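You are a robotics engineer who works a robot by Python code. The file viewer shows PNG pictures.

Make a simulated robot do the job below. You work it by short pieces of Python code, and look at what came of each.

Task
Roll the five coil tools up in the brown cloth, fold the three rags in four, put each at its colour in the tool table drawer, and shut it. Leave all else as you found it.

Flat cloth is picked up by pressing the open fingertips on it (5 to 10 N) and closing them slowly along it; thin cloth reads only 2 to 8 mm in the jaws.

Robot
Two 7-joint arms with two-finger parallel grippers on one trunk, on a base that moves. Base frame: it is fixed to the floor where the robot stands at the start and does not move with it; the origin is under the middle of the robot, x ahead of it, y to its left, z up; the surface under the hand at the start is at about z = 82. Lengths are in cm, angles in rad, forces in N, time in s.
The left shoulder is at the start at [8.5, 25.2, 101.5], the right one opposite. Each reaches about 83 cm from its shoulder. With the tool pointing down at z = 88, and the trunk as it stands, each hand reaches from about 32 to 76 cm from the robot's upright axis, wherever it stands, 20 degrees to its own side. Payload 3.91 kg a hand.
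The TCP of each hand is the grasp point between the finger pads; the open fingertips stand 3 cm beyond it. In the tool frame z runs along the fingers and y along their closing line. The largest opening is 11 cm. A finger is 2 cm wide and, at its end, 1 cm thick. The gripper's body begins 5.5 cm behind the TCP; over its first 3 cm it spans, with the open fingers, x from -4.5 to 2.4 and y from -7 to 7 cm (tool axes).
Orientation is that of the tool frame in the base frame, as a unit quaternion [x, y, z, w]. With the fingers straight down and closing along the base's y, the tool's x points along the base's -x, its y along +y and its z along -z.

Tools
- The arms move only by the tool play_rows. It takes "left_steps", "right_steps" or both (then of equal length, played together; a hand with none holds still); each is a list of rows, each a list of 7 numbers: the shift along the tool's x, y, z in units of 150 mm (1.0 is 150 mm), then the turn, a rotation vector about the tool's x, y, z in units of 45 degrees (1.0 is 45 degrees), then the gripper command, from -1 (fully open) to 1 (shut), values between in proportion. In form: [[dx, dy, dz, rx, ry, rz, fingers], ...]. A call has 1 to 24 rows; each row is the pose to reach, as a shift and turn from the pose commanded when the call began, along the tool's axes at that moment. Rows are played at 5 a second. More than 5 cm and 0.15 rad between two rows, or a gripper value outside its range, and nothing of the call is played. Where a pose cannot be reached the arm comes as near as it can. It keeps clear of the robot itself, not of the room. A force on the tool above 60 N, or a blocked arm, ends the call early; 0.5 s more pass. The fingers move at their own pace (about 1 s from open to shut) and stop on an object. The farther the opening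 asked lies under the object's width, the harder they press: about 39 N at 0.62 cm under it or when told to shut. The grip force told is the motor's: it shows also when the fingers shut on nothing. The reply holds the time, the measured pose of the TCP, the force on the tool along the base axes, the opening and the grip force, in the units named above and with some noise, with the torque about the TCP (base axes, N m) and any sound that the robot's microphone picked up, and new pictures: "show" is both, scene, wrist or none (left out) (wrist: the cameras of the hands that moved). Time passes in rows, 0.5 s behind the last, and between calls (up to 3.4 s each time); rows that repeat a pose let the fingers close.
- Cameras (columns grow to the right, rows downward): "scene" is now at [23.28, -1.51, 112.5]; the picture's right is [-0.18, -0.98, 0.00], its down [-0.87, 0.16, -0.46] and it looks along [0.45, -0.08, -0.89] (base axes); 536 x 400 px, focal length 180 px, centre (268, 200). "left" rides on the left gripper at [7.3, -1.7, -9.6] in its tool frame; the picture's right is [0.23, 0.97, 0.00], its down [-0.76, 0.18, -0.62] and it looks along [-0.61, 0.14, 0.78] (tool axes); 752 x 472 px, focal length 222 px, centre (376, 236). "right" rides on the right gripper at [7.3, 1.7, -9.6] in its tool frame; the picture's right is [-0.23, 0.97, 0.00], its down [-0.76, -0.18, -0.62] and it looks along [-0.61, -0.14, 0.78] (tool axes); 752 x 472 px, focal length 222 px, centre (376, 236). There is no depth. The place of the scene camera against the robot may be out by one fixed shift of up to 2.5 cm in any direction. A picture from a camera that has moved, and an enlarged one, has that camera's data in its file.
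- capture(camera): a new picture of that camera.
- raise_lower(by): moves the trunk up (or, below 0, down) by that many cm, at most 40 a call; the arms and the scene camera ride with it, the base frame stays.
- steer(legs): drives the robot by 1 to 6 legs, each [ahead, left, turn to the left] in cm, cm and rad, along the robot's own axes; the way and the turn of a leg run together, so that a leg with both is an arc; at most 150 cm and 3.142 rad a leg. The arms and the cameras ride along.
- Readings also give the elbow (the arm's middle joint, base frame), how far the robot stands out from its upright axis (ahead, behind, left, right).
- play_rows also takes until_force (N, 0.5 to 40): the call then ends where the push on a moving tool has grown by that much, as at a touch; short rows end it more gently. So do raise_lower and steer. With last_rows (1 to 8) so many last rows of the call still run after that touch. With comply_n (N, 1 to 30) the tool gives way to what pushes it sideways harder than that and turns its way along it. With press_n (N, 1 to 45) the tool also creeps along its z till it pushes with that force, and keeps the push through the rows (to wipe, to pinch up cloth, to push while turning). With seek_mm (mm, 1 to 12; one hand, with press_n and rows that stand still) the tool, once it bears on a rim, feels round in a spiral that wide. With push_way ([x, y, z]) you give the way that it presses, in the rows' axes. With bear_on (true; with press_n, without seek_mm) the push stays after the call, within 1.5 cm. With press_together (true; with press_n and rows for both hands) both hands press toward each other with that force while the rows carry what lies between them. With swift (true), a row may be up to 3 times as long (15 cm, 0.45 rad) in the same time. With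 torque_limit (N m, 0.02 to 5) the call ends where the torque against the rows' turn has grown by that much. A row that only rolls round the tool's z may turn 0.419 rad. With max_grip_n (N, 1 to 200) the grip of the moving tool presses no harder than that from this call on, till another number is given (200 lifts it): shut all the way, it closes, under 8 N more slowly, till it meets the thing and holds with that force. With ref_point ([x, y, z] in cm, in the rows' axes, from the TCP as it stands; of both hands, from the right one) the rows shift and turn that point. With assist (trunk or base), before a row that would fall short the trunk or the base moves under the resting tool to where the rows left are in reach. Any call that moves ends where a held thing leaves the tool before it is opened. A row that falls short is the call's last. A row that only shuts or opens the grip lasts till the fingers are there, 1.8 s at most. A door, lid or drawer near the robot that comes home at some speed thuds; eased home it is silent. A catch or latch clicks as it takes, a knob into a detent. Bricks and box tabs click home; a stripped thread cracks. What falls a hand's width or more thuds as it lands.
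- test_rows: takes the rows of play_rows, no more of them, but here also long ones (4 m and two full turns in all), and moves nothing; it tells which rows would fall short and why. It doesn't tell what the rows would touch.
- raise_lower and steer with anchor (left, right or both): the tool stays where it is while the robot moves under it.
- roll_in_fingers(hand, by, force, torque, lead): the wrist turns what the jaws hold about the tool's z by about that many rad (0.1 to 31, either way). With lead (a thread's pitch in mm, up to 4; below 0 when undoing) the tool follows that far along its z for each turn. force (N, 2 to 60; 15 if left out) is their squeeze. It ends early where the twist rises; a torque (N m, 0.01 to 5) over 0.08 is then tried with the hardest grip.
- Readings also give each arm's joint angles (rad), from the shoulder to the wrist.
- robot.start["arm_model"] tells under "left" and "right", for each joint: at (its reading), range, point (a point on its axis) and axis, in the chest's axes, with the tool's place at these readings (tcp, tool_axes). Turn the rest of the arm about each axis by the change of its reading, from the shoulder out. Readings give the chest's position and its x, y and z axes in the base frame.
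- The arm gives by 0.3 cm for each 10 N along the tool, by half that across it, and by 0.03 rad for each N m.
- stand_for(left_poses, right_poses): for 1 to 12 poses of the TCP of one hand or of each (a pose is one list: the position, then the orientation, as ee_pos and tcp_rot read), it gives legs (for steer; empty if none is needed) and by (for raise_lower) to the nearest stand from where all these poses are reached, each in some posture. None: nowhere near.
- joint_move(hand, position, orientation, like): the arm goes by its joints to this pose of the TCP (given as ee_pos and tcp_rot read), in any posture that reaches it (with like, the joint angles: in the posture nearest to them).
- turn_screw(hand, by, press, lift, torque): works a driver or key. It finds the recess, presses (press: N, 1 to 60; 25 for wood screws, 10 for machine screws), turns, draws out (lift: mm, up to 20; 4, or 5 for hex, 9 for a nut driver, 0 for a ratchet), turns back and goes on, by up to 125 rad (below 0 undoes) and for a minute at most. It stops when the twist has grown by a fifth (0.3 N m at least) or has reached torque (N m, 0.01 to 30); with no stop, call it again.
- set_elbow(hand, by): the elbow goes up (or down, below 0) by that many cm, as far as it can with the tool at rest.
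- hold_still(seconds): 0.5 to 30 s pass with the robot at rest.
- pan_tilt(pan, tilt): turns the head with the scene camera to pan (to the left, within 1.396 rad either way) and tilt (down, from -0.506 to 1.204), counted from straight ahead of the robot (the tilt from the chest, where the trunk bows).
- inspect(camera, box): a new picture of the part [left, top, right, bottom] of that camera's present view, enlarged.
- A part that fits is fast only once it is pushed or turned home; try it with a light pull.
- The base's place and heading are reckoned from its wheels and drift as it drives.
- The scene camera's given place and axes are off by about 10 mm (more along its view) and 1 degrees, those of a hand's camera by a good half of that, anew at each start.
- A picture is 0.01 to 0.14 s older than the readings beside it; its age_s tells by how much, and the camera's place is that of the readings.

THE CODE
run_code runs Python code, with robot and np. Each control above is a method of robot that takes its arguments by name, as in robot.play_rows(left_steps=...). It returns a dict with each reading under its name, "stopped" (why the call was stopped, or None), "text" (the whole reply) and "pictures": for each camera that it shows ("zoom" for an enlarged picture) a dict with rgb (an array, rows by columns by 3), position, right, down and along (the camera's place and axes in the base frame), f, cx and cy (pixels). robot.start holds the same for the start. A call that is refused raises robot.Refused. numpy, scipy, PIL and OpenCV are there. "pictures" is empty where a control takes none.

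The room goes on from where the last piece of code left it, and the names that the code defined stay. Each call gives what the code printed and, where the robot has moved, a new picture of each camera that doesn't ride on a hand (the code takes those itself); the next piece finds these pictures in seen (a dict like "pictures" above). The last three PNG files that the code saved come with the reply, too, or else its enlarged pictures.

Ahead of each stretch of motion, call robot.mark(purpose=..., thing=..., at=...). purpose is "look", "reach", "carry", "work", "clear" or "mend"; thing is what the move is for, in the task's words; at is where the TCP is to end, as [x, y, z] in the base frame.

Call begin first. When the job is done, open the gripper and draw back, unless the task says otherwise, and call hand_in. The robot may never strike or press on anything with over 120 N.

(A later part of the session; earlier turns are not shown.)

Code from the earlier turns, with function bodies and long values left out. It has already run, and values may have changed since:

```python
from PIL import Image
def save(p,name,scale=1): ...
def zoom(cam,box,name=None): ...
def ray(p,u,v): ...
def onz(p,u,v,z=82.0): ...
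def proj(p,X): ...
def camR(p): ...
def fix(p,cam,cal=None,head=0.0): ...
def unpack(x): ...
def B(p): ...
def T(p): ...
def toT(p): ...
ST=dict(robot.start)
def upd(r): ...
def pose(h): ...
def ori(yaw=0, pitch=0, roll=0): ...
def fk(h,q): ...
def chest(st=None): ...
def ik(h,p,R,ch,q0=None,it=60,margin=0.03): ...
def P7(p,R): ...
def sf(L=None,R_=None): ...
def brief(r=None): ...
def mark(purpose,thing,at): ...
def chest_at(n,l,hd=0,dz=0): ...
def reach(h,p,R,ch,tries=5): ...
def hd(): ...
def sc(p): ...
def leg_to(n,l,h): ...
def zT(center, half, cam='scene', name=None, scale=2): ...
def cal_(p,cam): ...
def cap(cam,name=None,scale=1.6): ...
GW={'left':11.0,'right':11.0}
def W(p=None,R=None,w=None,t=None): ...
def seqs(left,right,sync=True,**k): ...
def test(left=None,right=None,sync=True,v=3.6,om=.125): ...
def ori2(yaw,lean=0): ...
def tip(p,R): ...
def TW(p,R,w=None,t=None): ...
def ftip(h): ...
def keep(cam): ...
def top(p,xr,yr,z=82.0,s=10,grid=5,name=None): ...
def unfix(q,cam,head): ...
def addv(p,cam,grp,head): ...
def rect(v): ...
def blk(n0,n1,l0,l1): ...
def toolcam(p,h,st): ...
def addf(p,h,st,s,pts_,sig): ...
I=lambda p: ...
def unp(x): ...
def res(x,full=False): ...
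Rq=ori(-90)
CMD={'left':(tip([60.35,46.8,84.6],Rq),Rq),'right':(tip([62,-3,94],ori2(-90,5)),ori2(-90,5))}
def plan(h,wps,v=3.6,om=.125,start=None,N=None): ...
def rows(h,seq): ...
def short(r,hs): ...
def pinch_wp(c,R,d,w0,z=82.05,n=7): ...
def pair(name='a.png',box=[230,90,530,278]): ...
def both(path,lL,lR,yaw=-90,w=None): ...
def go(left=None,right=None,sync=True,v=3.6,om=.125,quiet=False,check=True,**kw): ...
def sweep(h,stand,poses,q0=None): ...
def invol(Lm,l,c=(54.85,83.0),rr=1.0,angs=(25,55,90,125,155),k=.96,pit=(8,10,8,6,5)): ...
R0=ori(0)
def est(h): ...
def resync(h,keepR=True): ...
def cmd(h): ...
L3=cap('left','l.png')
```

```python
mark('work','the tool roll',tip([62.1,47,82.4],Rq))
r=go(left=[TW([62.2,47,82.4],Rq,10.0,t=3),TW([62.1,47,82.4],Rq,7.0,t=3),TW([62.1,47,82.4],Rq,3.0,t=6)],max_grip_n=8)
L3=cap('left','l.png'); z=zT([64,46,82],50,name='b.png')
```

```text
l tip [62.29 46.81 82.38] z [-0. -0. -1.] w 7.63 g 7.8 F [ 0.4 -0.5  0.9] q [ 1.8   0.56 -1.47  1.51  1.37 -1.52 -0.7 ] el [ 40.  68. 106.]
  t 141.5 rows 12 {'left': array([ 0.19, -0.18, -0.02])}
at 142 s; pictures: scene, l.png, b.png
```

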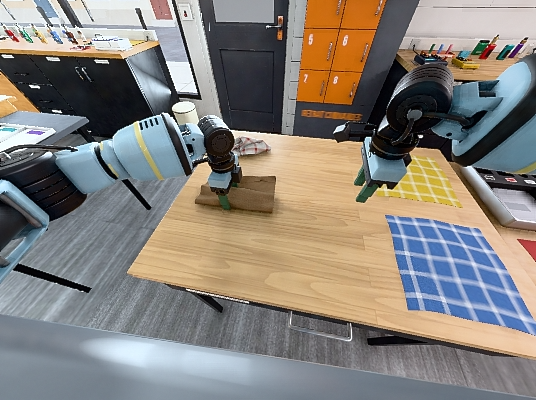

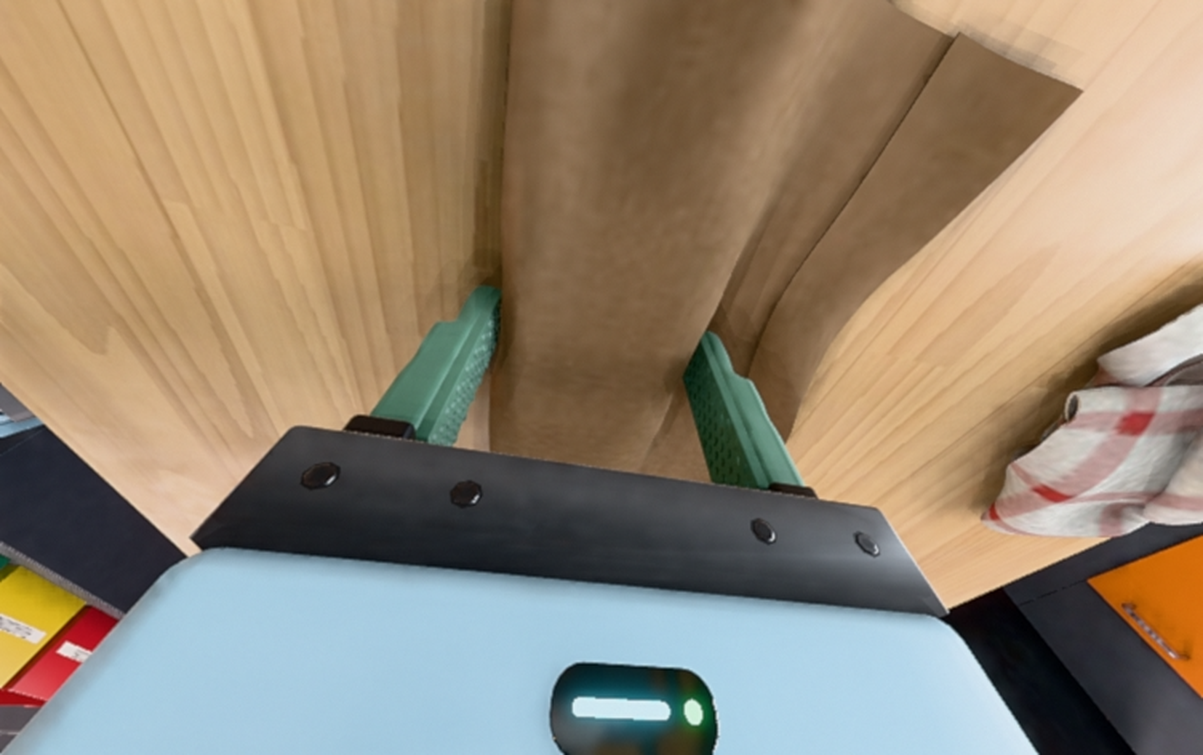

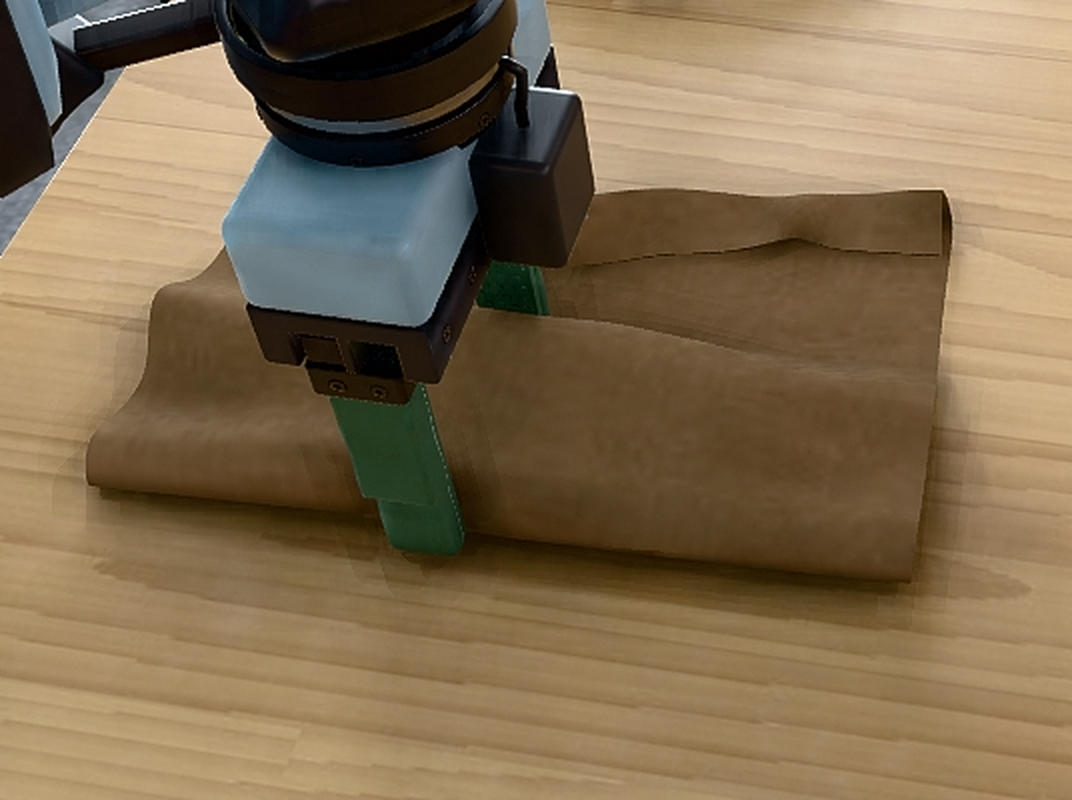

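```python
mark('work','roll the tool roll onto its free end',tip([50,47,96],Rq))
r=go(left=[TW([62.2,47,85.5],Rq,0,t=4)])
if ST['left_width']>1.0:
    r=go(left=[TW([60,47,92],Rq,0),TW([50,47,96.5],Rq,0)],v=2.2)
L3=cap('left','l.png'); z=zT([56,46,90],80,name='b.png')
```

```text
STOPPED: stopped in row 4 (left hand): the held thing left the tool; the commanded pose is now the measured one
l tip [62.1  46.95 85.05] z [ 0. -0. -1.] w 5.95 g 0.1 F [ 0.7 -0.1  0.3] q [ 1.85  0.57 -1.47  1.52  1.41 -1.56 -0.69] el [ 40.  69. 108.]
  t 143.9 rows 4 {'left': array([-0.1 , -0.04, -0.45])}
l tip [49.98 46.88 96.58] z [ 0.  0. -1.] w 2.36 g 0.0 F [ 0.1  0.1 -0.6] q [ 1.98  0.77 -1.34  2.05  1.62 -1.76 -0.35] el [ 37.  74. 113.]
  t 146.4 rows 9 {'left': array([-0.03, -0.14,  0.08])}
at 147 s; pictures: scene, l.png, b.png
```

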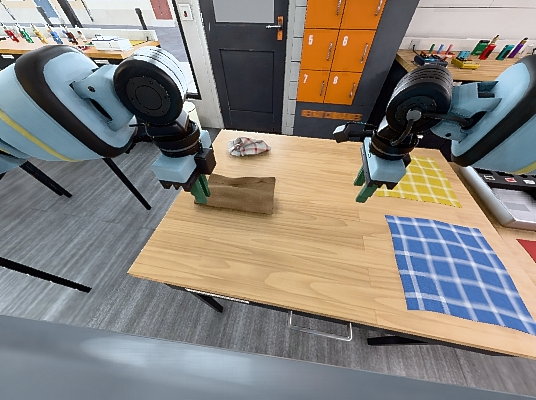

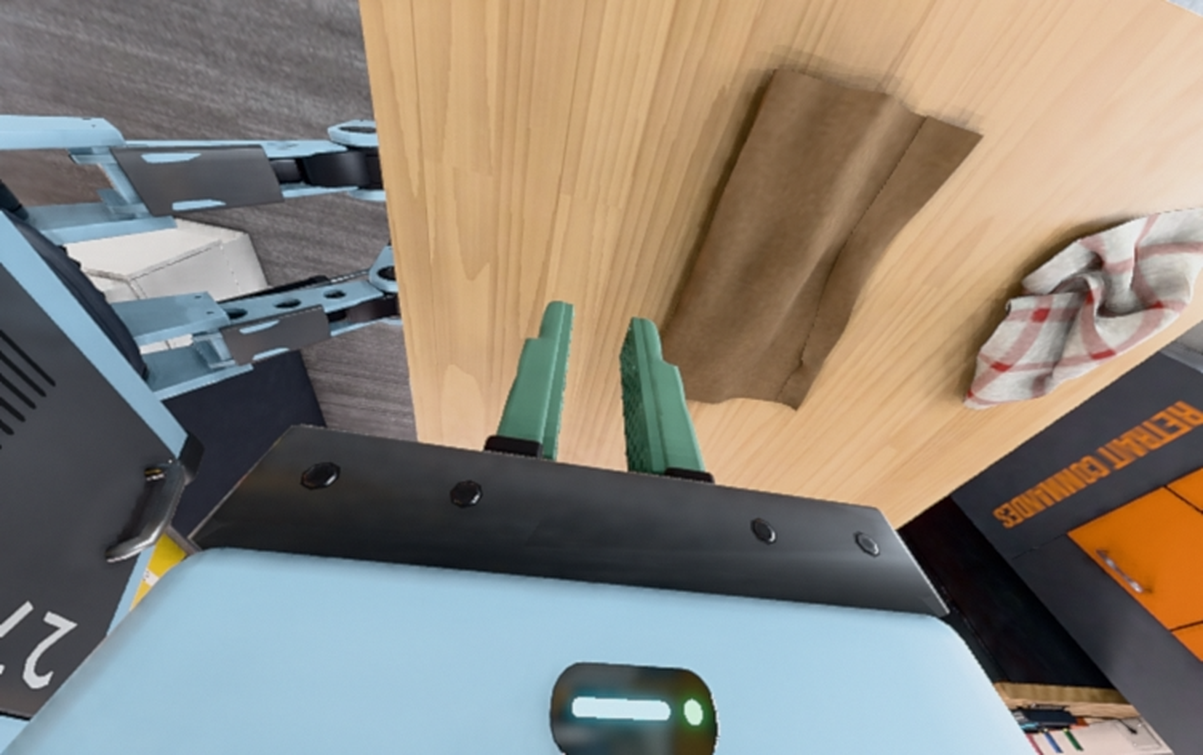

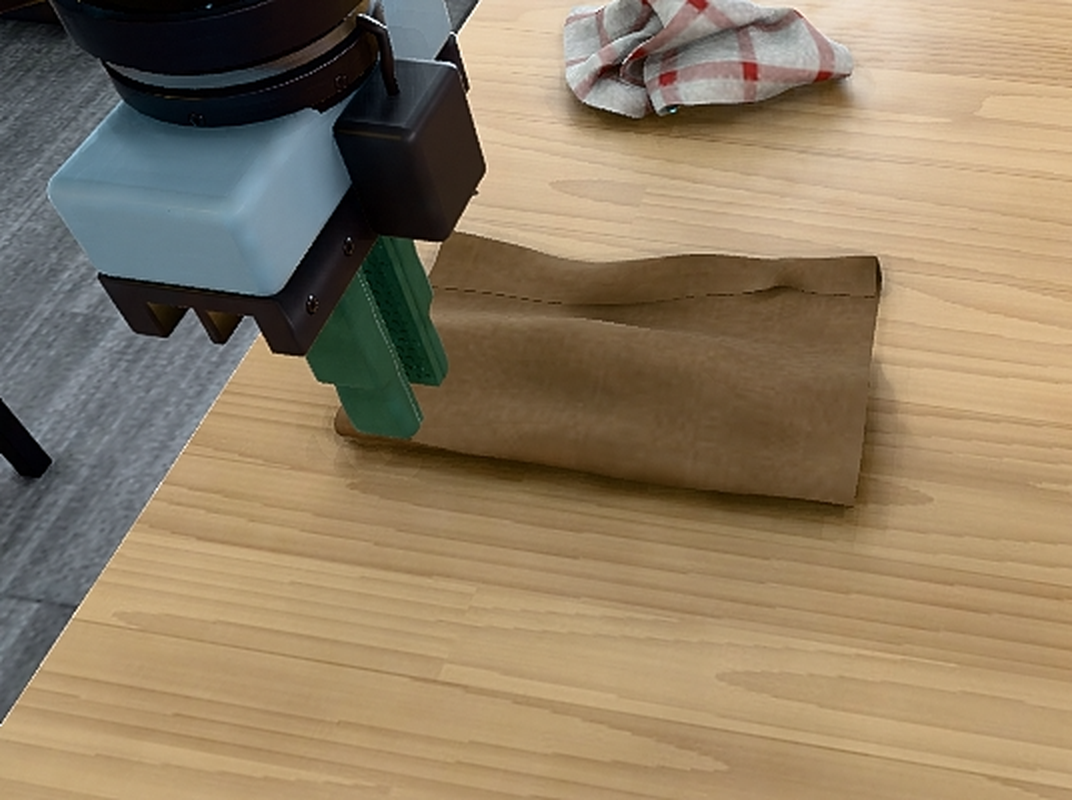

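```python
_go=go
def go(*a,allow=False,**k):
    r=_go(*a,**k)
    if r.get('stopped') and not allow and 'until_force' not in k: raise RuntimeError('stopped: '+r['stopped'])
    return r
GW['left']=2.36
L3=cap('left'); top(L3,(52,80),(30,62),z=82.9,s=25,grid=2,name='a.png')
mark('mend','the tool roll',tip([62.2,47,82.3],Rq))
r=go(left=[TW([60.5,47,89],Rq,10.3,t=5),TW([62.2,47,85],Rq,10.3,t=2),TW([62.2,47,82.3],Rq,10.0,t=3),TW([62.1,47,82.3],Rq,7.0,t=2),TW([62.1,47,82.3],Rq,0,t=6)],max_grip_n=200)
L3=cap('left','l.png'); z=zT([64,46,82],50,name='b.png')
```

```text
l tip [62.27 46.9  82.26] z [ 0.  0. -1.] w 2.86 g 38.4 F [-2.6  1.   4.3] q [ 1.81  0.56 -1.48  1.5   1.37 -1.52 -0.69] el [ 40.  69. 106.]
  t 154.3 rows 18 {'left': array([ 0.17, -0.11, -0.04])}
at 156 s; pictures: scene, a.png, l.png, b.png
```

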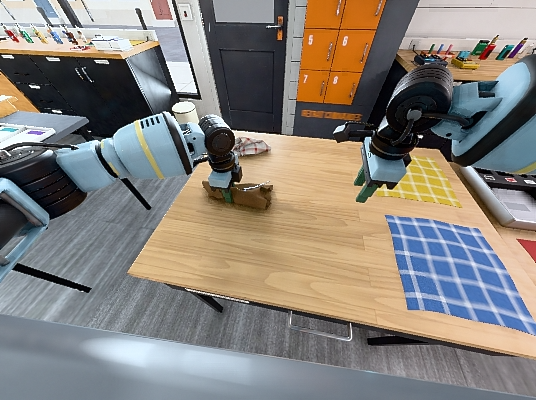

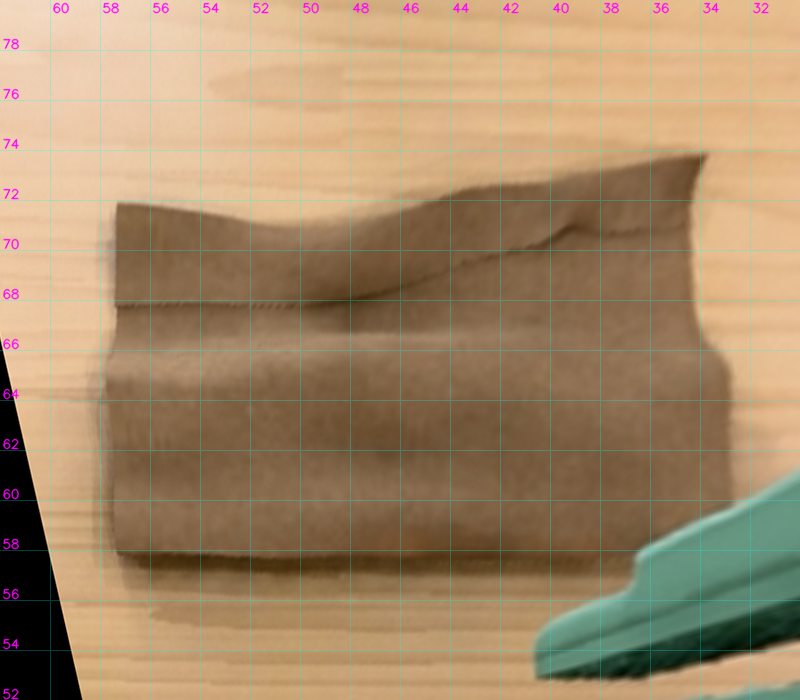

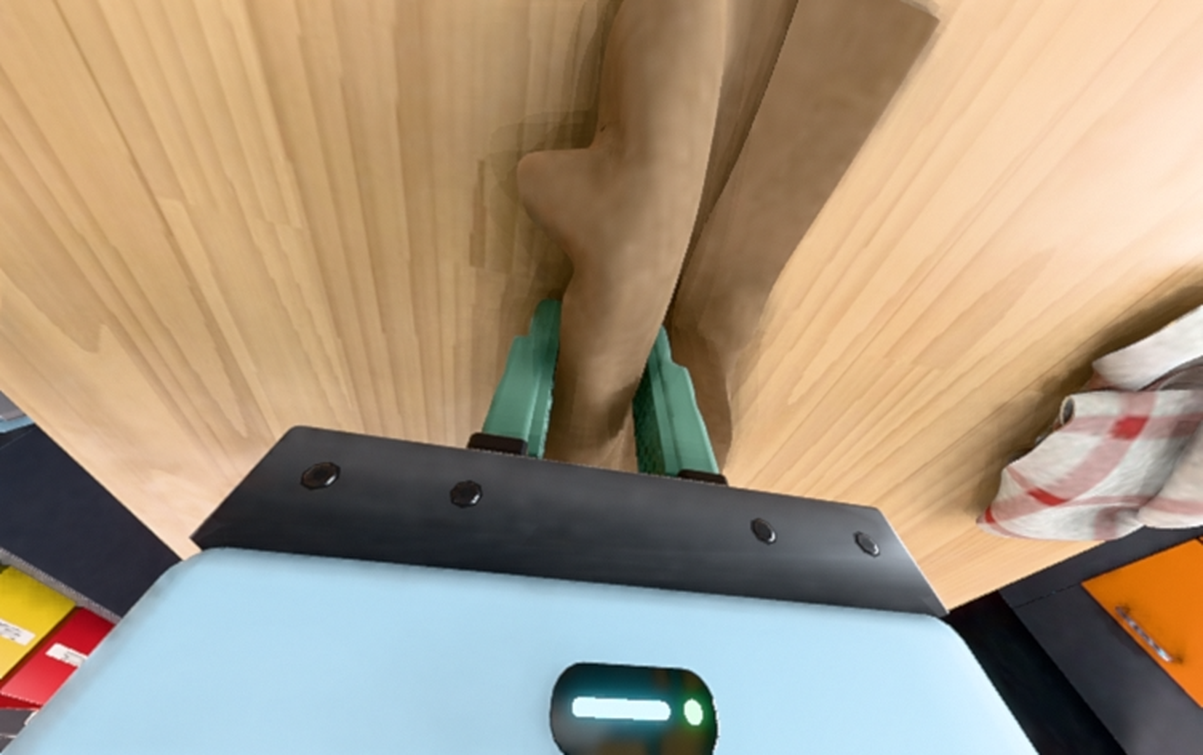

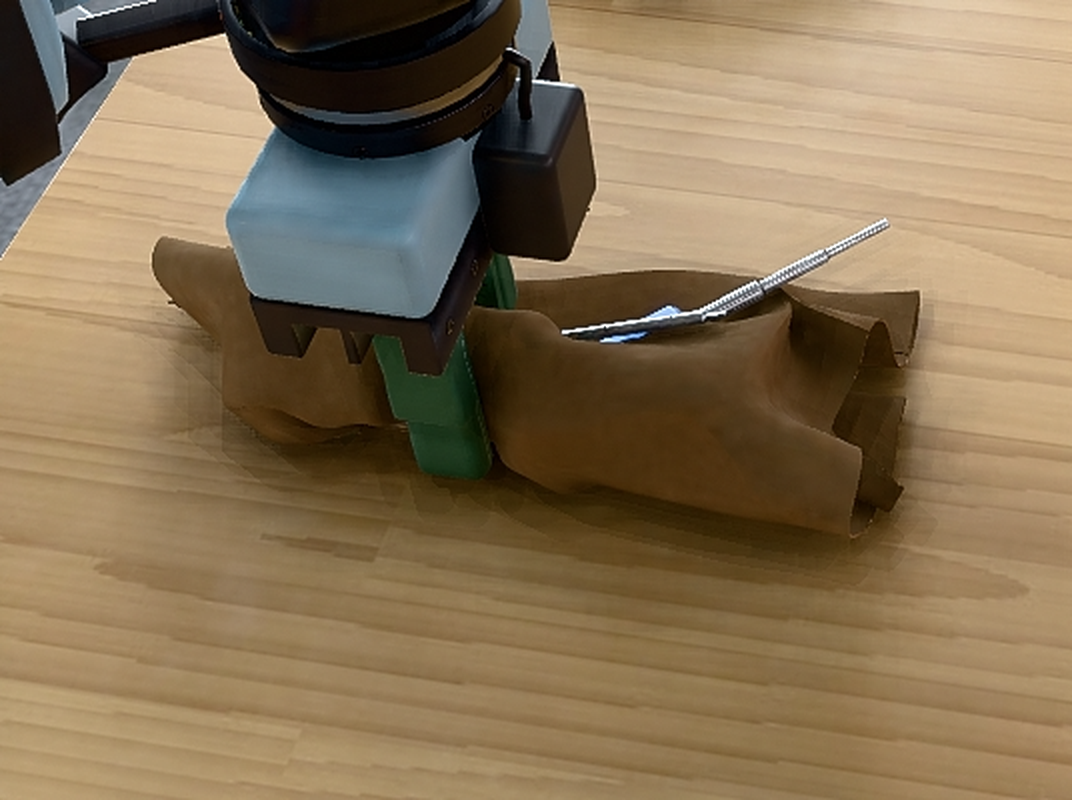

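```python
z=zT([63,41,85],45,name='b.png'); p=zoom('left',[200,0,600,251]); save(p,'a.png',1.5)
```

```text
at 156 s; pictures: b.png, a.png
```

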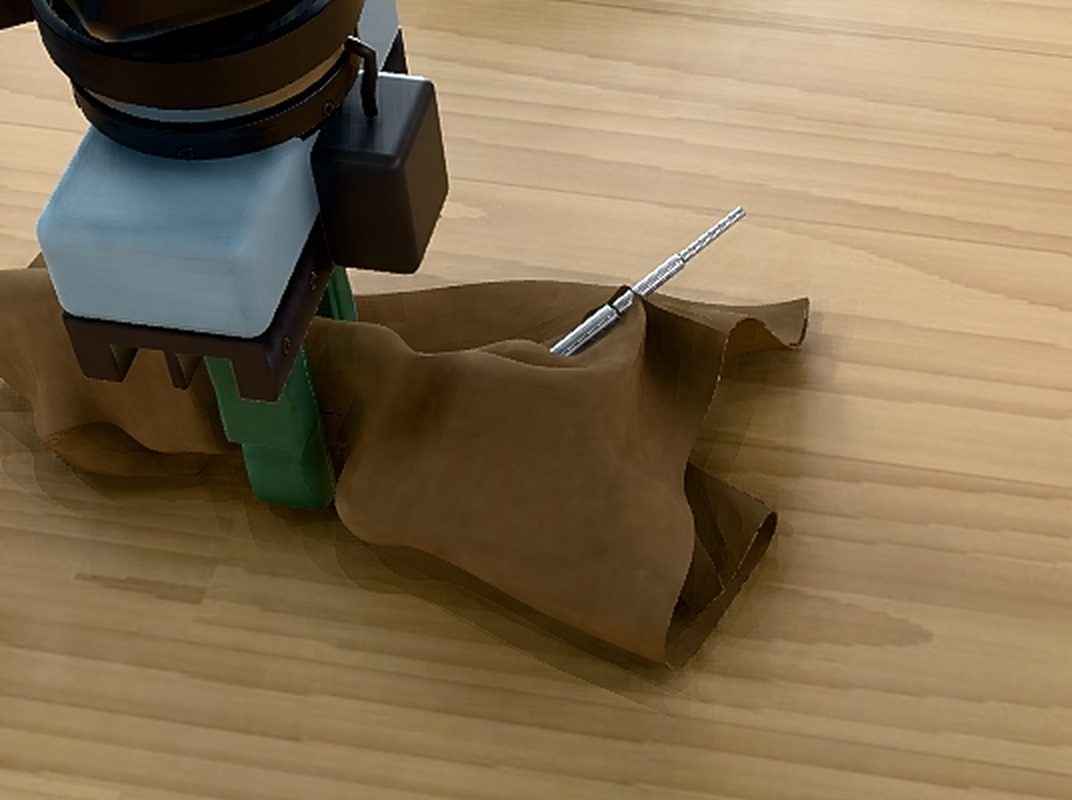

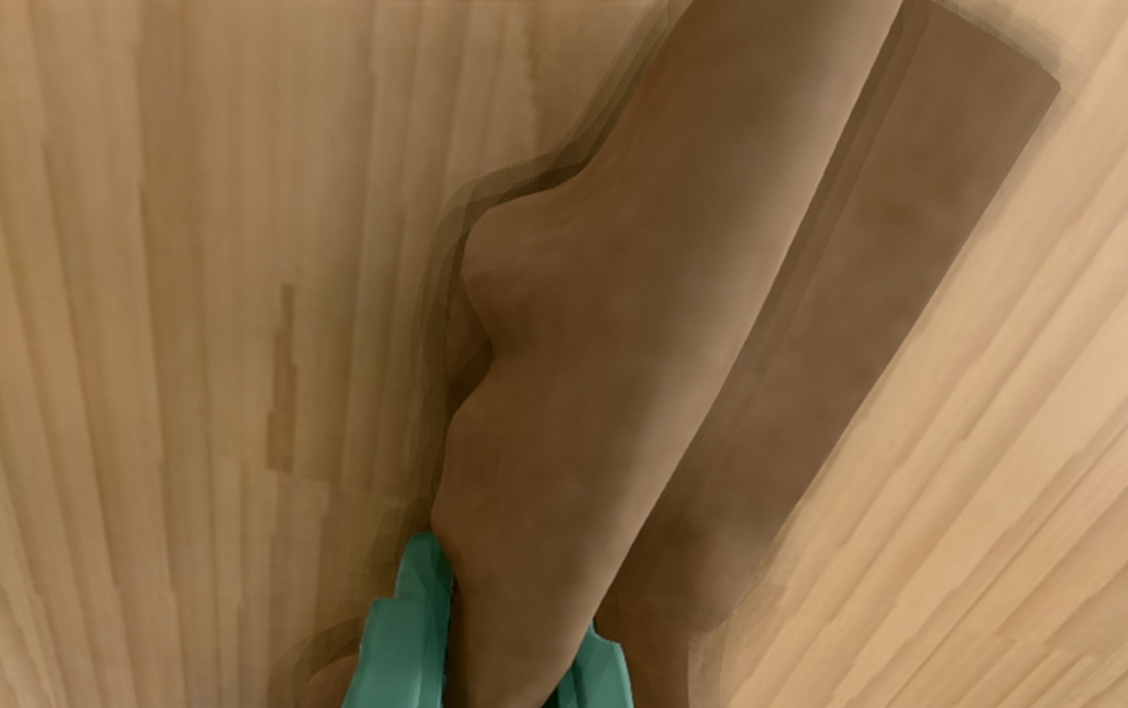

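```python
mark('mend','the tool roll',tip([58,52,93],Rq))
GW['left']=2.2
r=go(left=[TW([62.2,47,82.45],Rq,3.2,t=2),TW([62.2,47,82.5],Rq,8.5,t=6),TW([62.2,47.3,88],Rq,8.5,t=3),TW([60,58,95],Rq,6,t=4)],allow=True)
L3=cap('left','l.png'); z=zT([63,45,83],50,name='b.png')
```

```text
l tip [60.17 57.83 95.13] z [-0.  0. -1.] w 6.0 g 0.0 F [-0.3  1.   0.4] q [ 1.98  0.83 -1.36  1.62  1.53 -1.74 -0.84] el [ 35.  76. 112.]
  t 159.7 rows 15 {'left': array([ 0.17, -0.18,  0.13])}
at 161 s; pictures: scene, l.png, b.png
```

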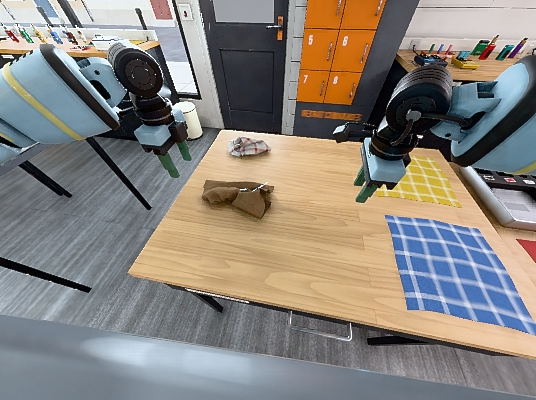

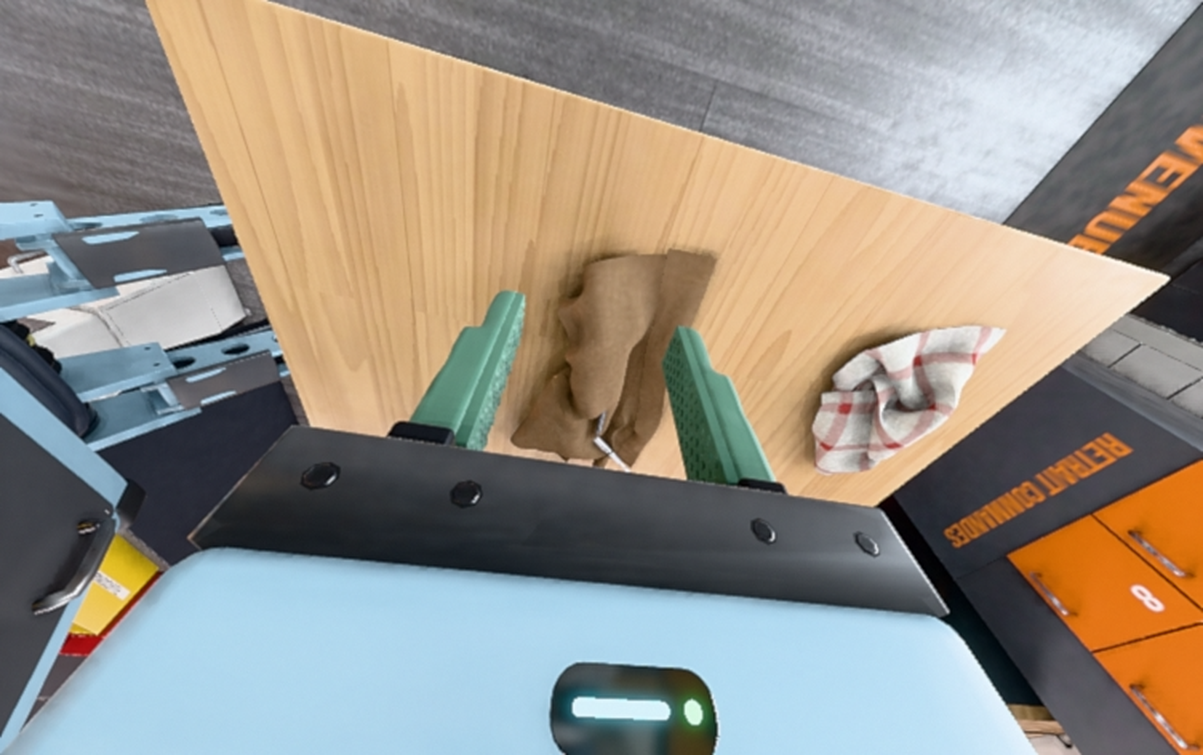

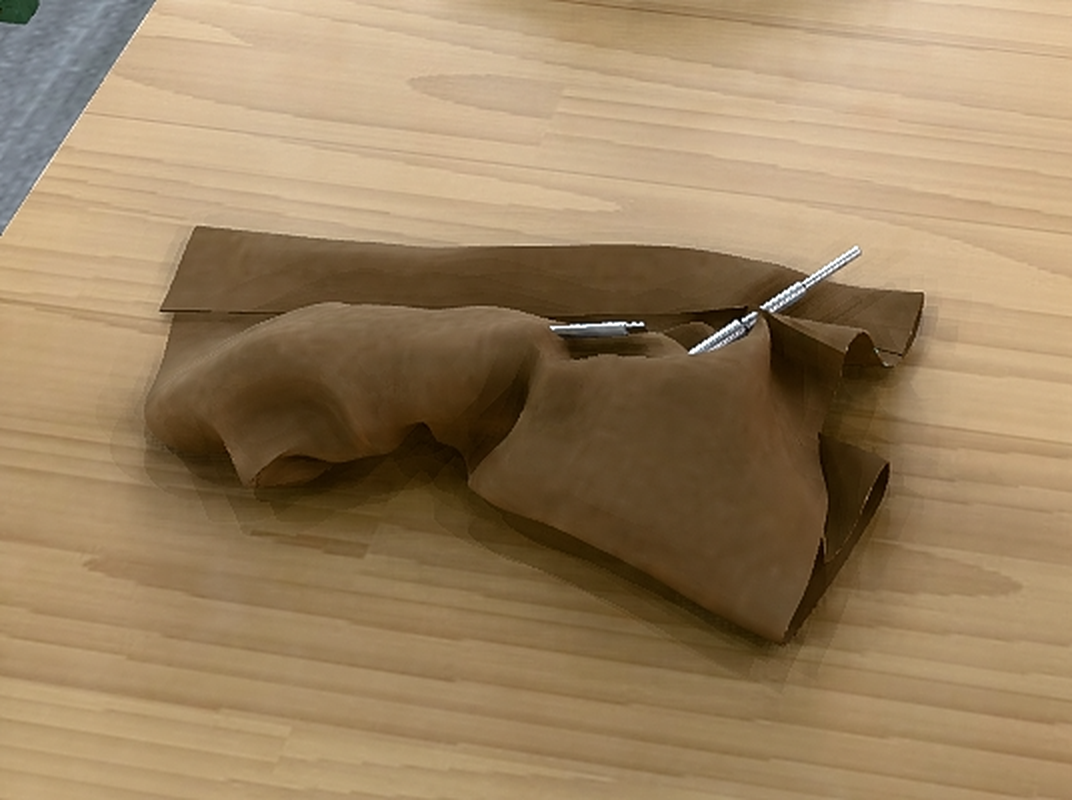

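```python
z=zT([63,45,83],50,name='b.png'); L3=cap('left')
a=top(z,(50,78),(30,62),z=82.2,s=20,grid=2); b=top(L3,(50,78),(30,62),z=82.2,s=20,grid=2)
Image.fromarray(np.hstack([a,b])).save('c.png'); zT([63,45,83],95,'left','a.png',1.5); print()
```

```text
at 161 s; pictures: b.png, c.png, a.png
```

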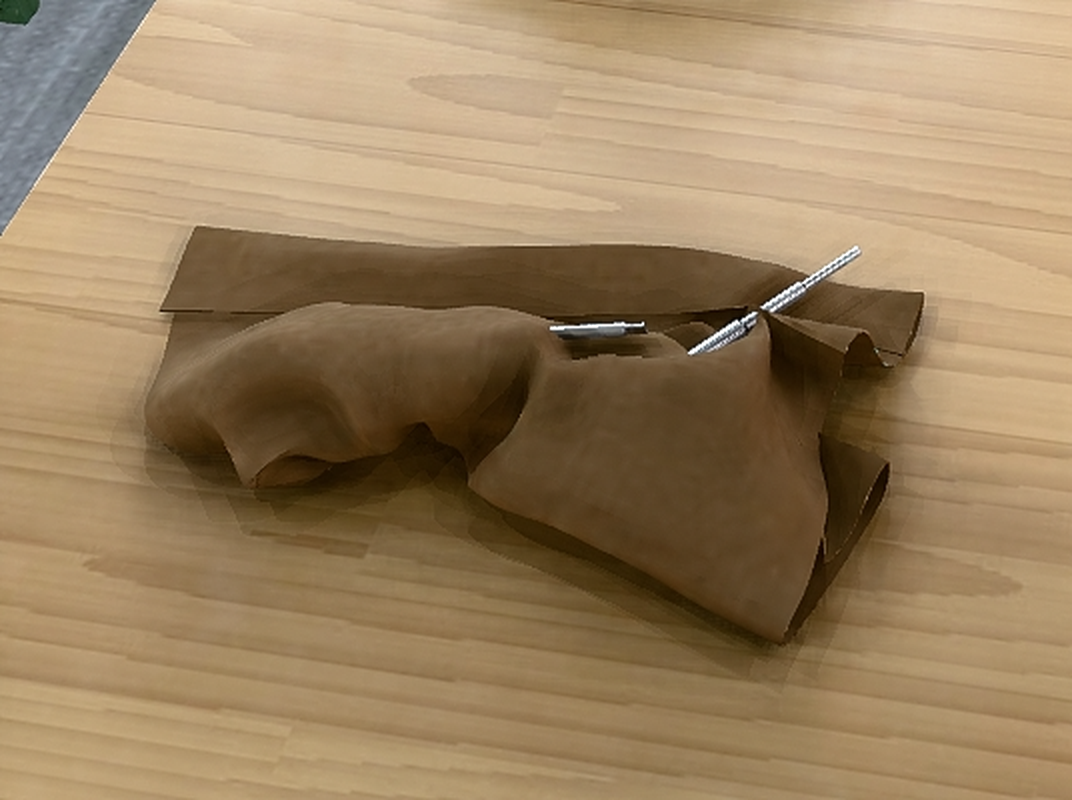

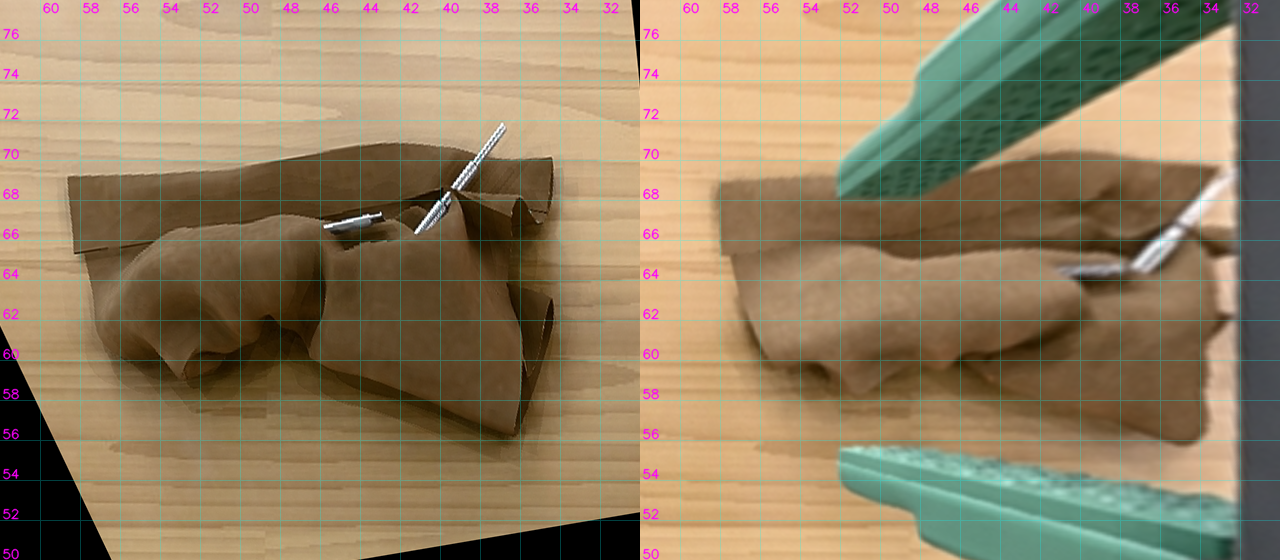

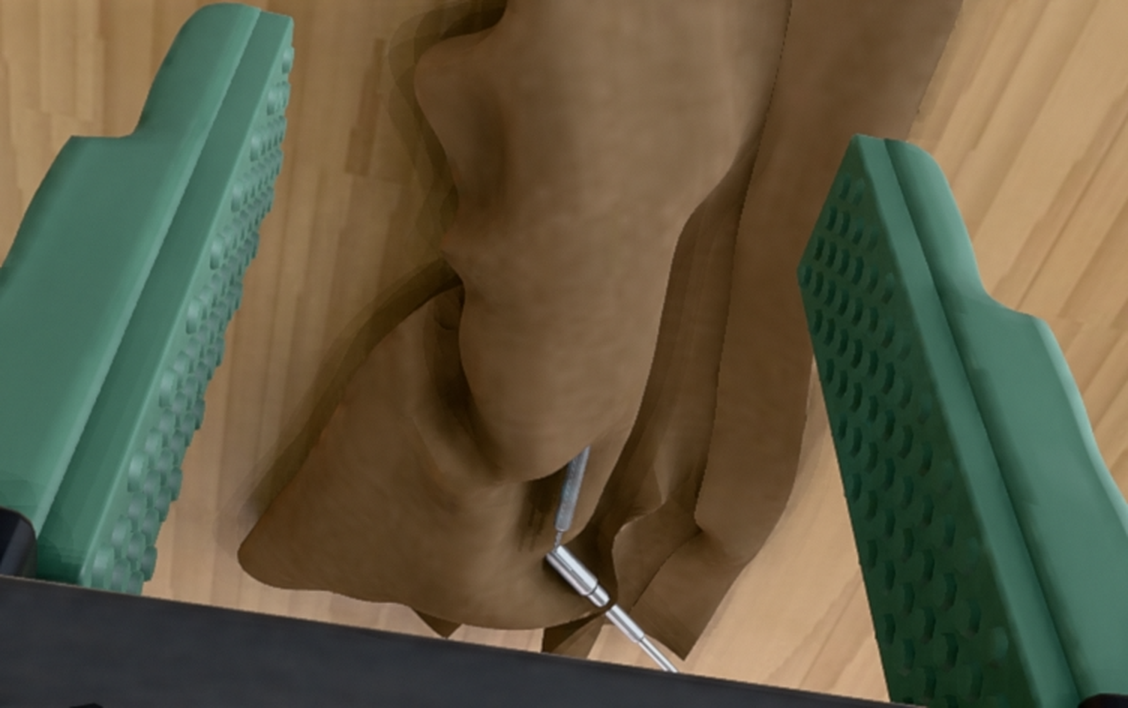

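```python
def tri(*obs):
    A=np.zeros((3,3)); b=np.zeros(3); rs=[]
    for p,u,v in obs:
        d=ray(p,u,v); M=np.eye(3)-np.outer(d,d); A+=M; b+=M@p['position']; rs.append((M,p['position']))
    X=np.linalg.solve(A,b); return X,max(np.linalg.norm(M@(X-o)) for M,o in rs)
zl=zT([66,38,84],65,'left','a.png',1.5); zs=zT([66,38,84],45,name='b.png')
z0=zT([63,45,83],50); zl0=zT([63,45,83],95,'left')
print('loop',tri((z0,760/2,313/2),(zl0,607/1.5,605/1.5)))
print('base',tri((z0,691/2,352/2),(zl0,552/1.5,552/1.5)))
print('red',tri((z0,645/2,327/2),(zl0,562/1.5,530/1.5)))
print('fold corner',tri((z0,923/2,292/2),(zl0,684/1.5,658/1.5)))
```

```text
loop (array([65.64, 38.69, 85.26]), np.float64(0.02855091265603262))
base (array([63.78, 40.37, 85.25]), np.float64(0.013090041905785423))
red (array([63.82, 41.76, 85.86]), np.float64(0.11997398886112909))
fold corner (array([69.19, 34.32, 83.2 ]), np.float64(0.010634890939408862))
at 161 s; pictures: a.png, b.png
```

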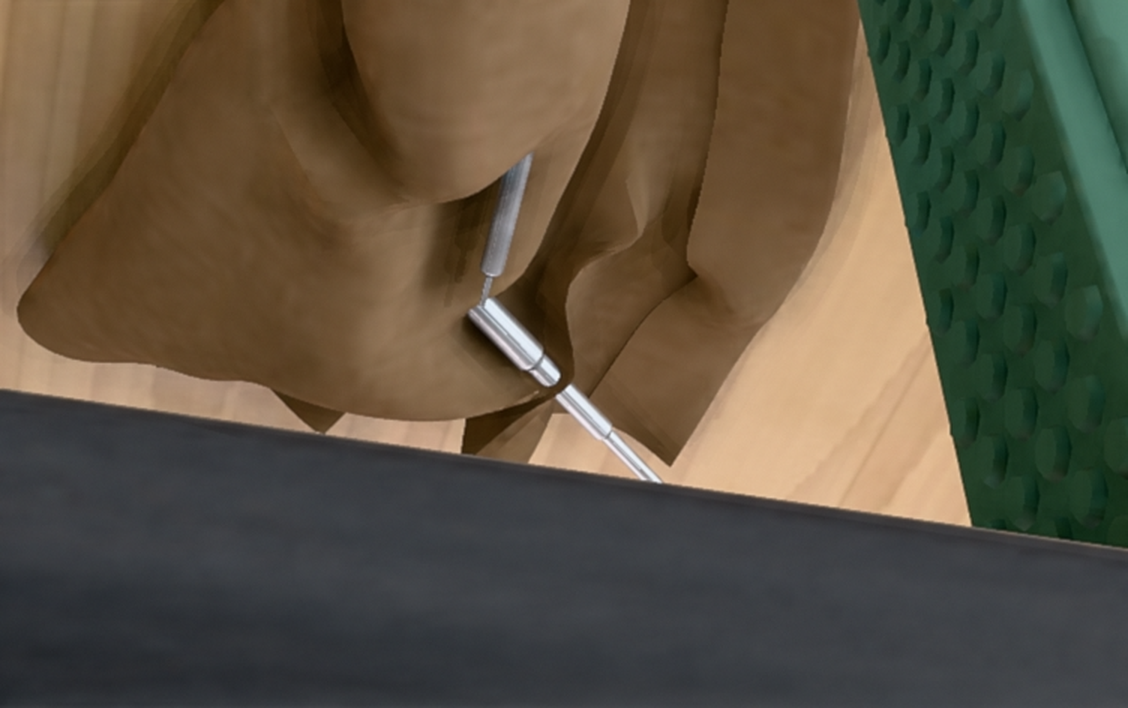

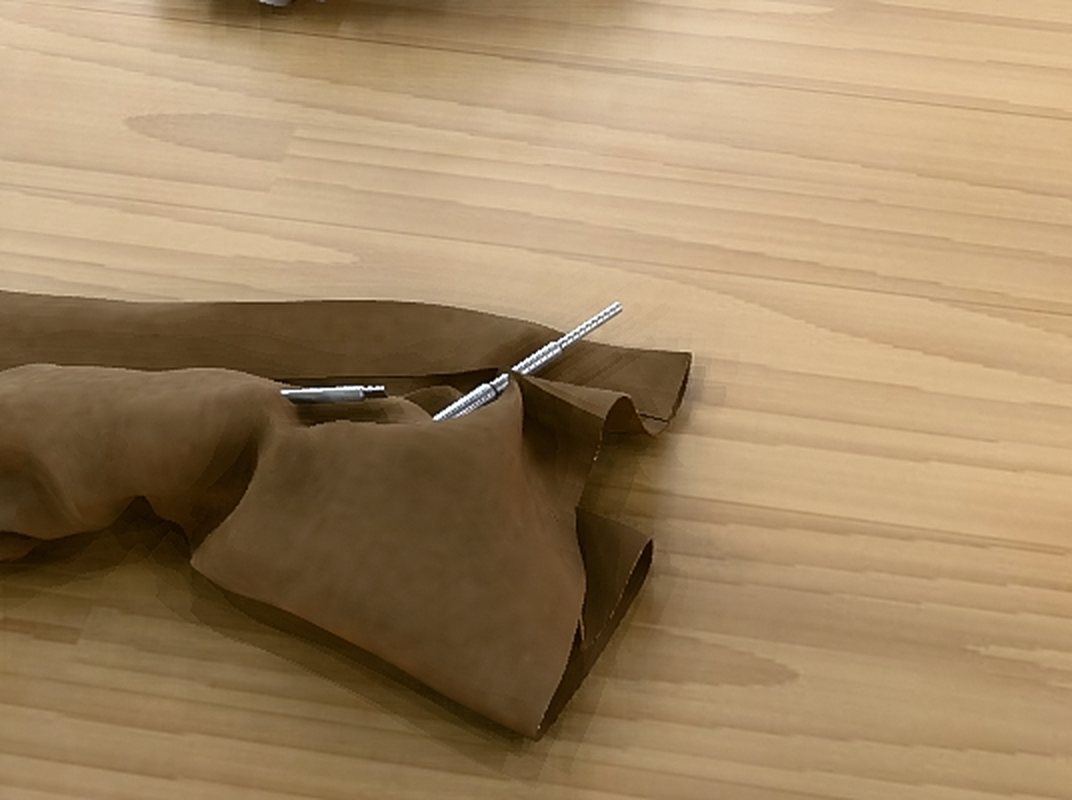

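```python
cL=np.array([67.0,57.2]); cR=np.array([68.2,34.5]); Rr6=ori(-90,0)
mark('mend','free end of the brown cloth',[*cL,85.1])
Lw=[TW([66.5,57.4,88],Rq,4.2),TW([*cL,82.7],Rq,4.0,t=3)]; Rw=[TW([67.5,30,89],Rr6,4.2),TW([68.2,34.0,85.5],Rr6,4.0,t=2),TW([*cR,83.0],Rr6,4.0,t=2)]
r=go(left=Lw,right=Rw)
L3=cap('left'); R3=cap('right')
a=top(L3,(60,74),(50,64),z=82.2,s=40,grid=1); b=top(R3,(60,74),(28,42),z=82.5,s=40,grid=1)
Image.fromarray(np.hstack([a,b])).save('a.png'); z=zT([66,40,84],45,name='b.png')
```

```text
l tip [66.92 57.12 82.57] z [-0.01  0.   -1.  ] w 4.06 g 0.1 F [-0.1  0.4 -0.2] q [ 1.82  0.63 -1.44  1.24  1.4  -1.51 -1.02] el [ 39.  70. 107.]
r tip [68.33 34.32 82.94] z [ 0.   -0.01 -1.  ] w 3.97 g 0.0 F [-0.3  0.5  0.2] q [ 1.92 -0.22 -1.63  0.56 -1.62  1.45 -0.71] el [ 46.  14. 109.]
  t 163.6 rows 10 {'left': array([-0.06, -0.1 , -0.13]), 'right': array([ 0.13, -0.15, -0.06])}
at 164 s; pictures: scene, a.png, b.png
```

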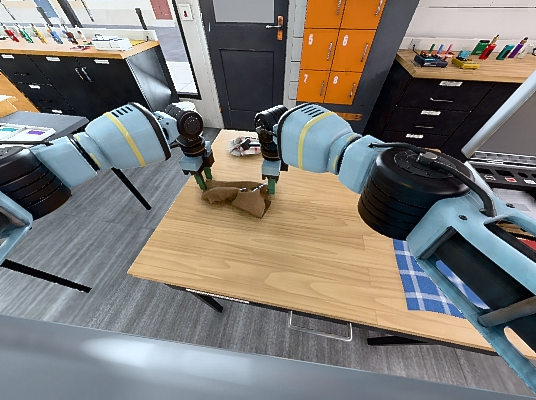

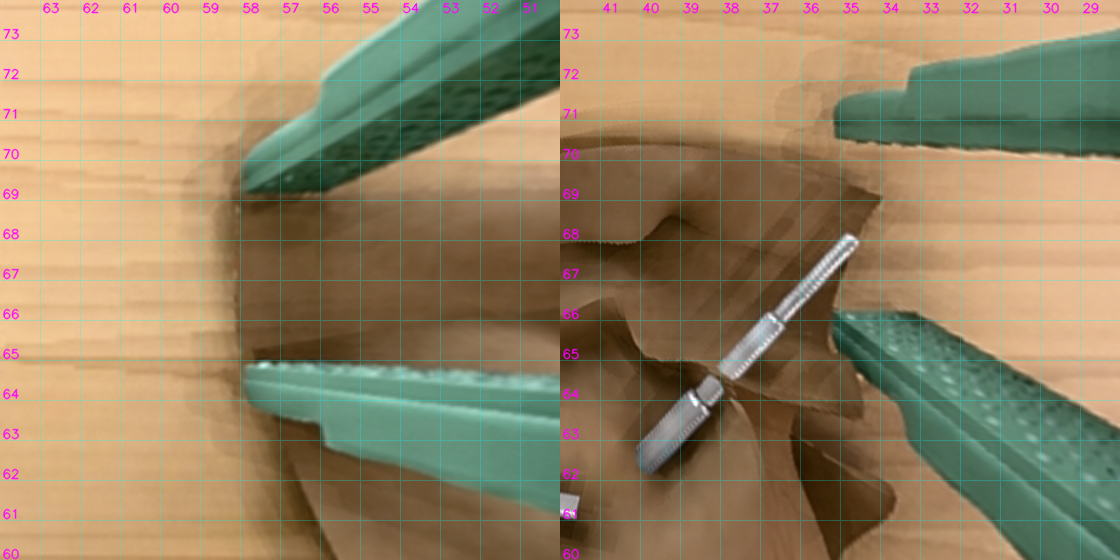

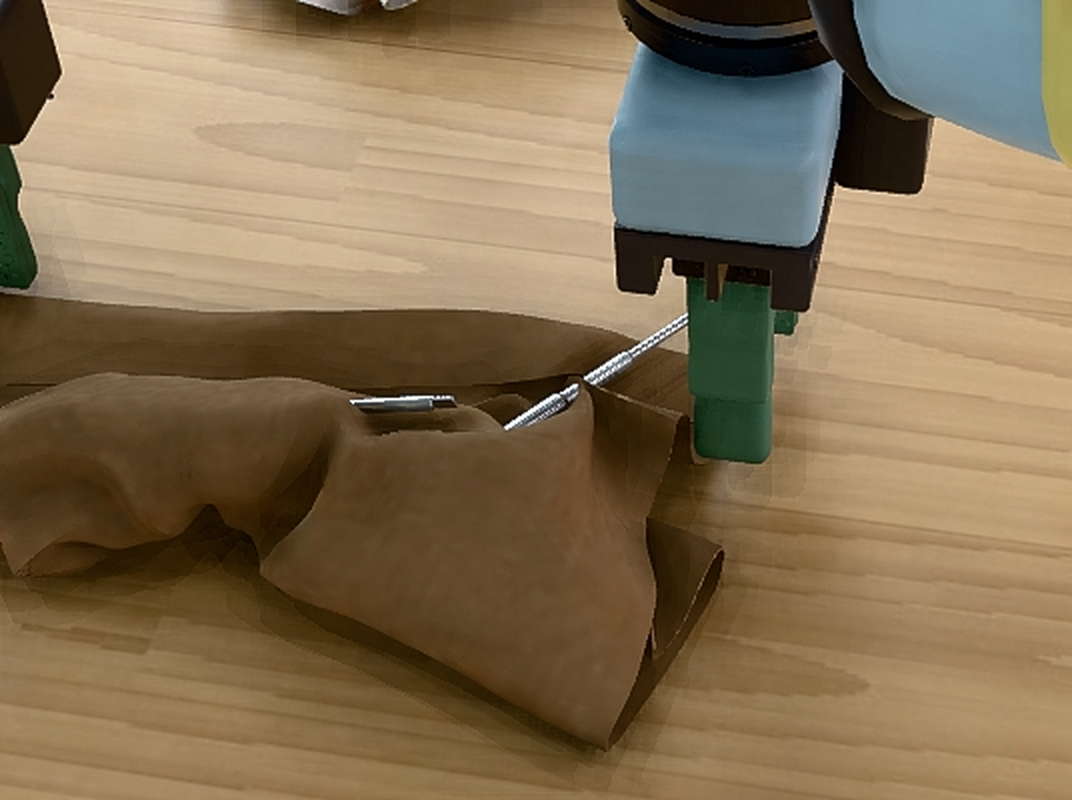

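```python
Rr6=ori2(-90,6)
def pinch_wp(c,R,d,w0,z=82.1,n=6):
    c=np.r_[c,z]; d=np.r_[d,0]*(w0-0.3)/2
    return [TW(c+[0,0,.35],R,w0,t=1),TW(c,R,w0,t=2),TW(c+d,R,0.3,t=n),TW(c+d,R,0,t=2)]
r=go(left=pinch_wp([66.7,57.2],Rq,[.3,0],4.0),right=pinch_wp([68.0,35.05],Rr6,[0,0],4.0),press_n=7)
pair(); z=zT([66,44,84],50,name='b.png')
```

```text
l tip [67.04 57.02 82.2 ] z [ 0.  0. -1.] w 0.33 g 39.5 F [-0.8 -0.3  9. ] q [ 1.8   0.62 -1.43  1.23  1.39 -1.5  -1.03] el [ 39.  70. 106.]
r tip [68.15 34.89 82.14] z [ 0.   0.1 -1. ] w 0.27 g 7.6 F [-1.6 -0.5  4.2] q [ 1.89 -0.14 -1.6   0.68 -1.61  1.37 -0.68] el [ 47.  11. 108.]
  t 176.7 rows 11 {'left': array([-0.22, -0.18,  0.1 ]), 'right': array([ 0.15, -0.13,  0.05])}
at 178 s; pictures: scene, a.png, b.png
```

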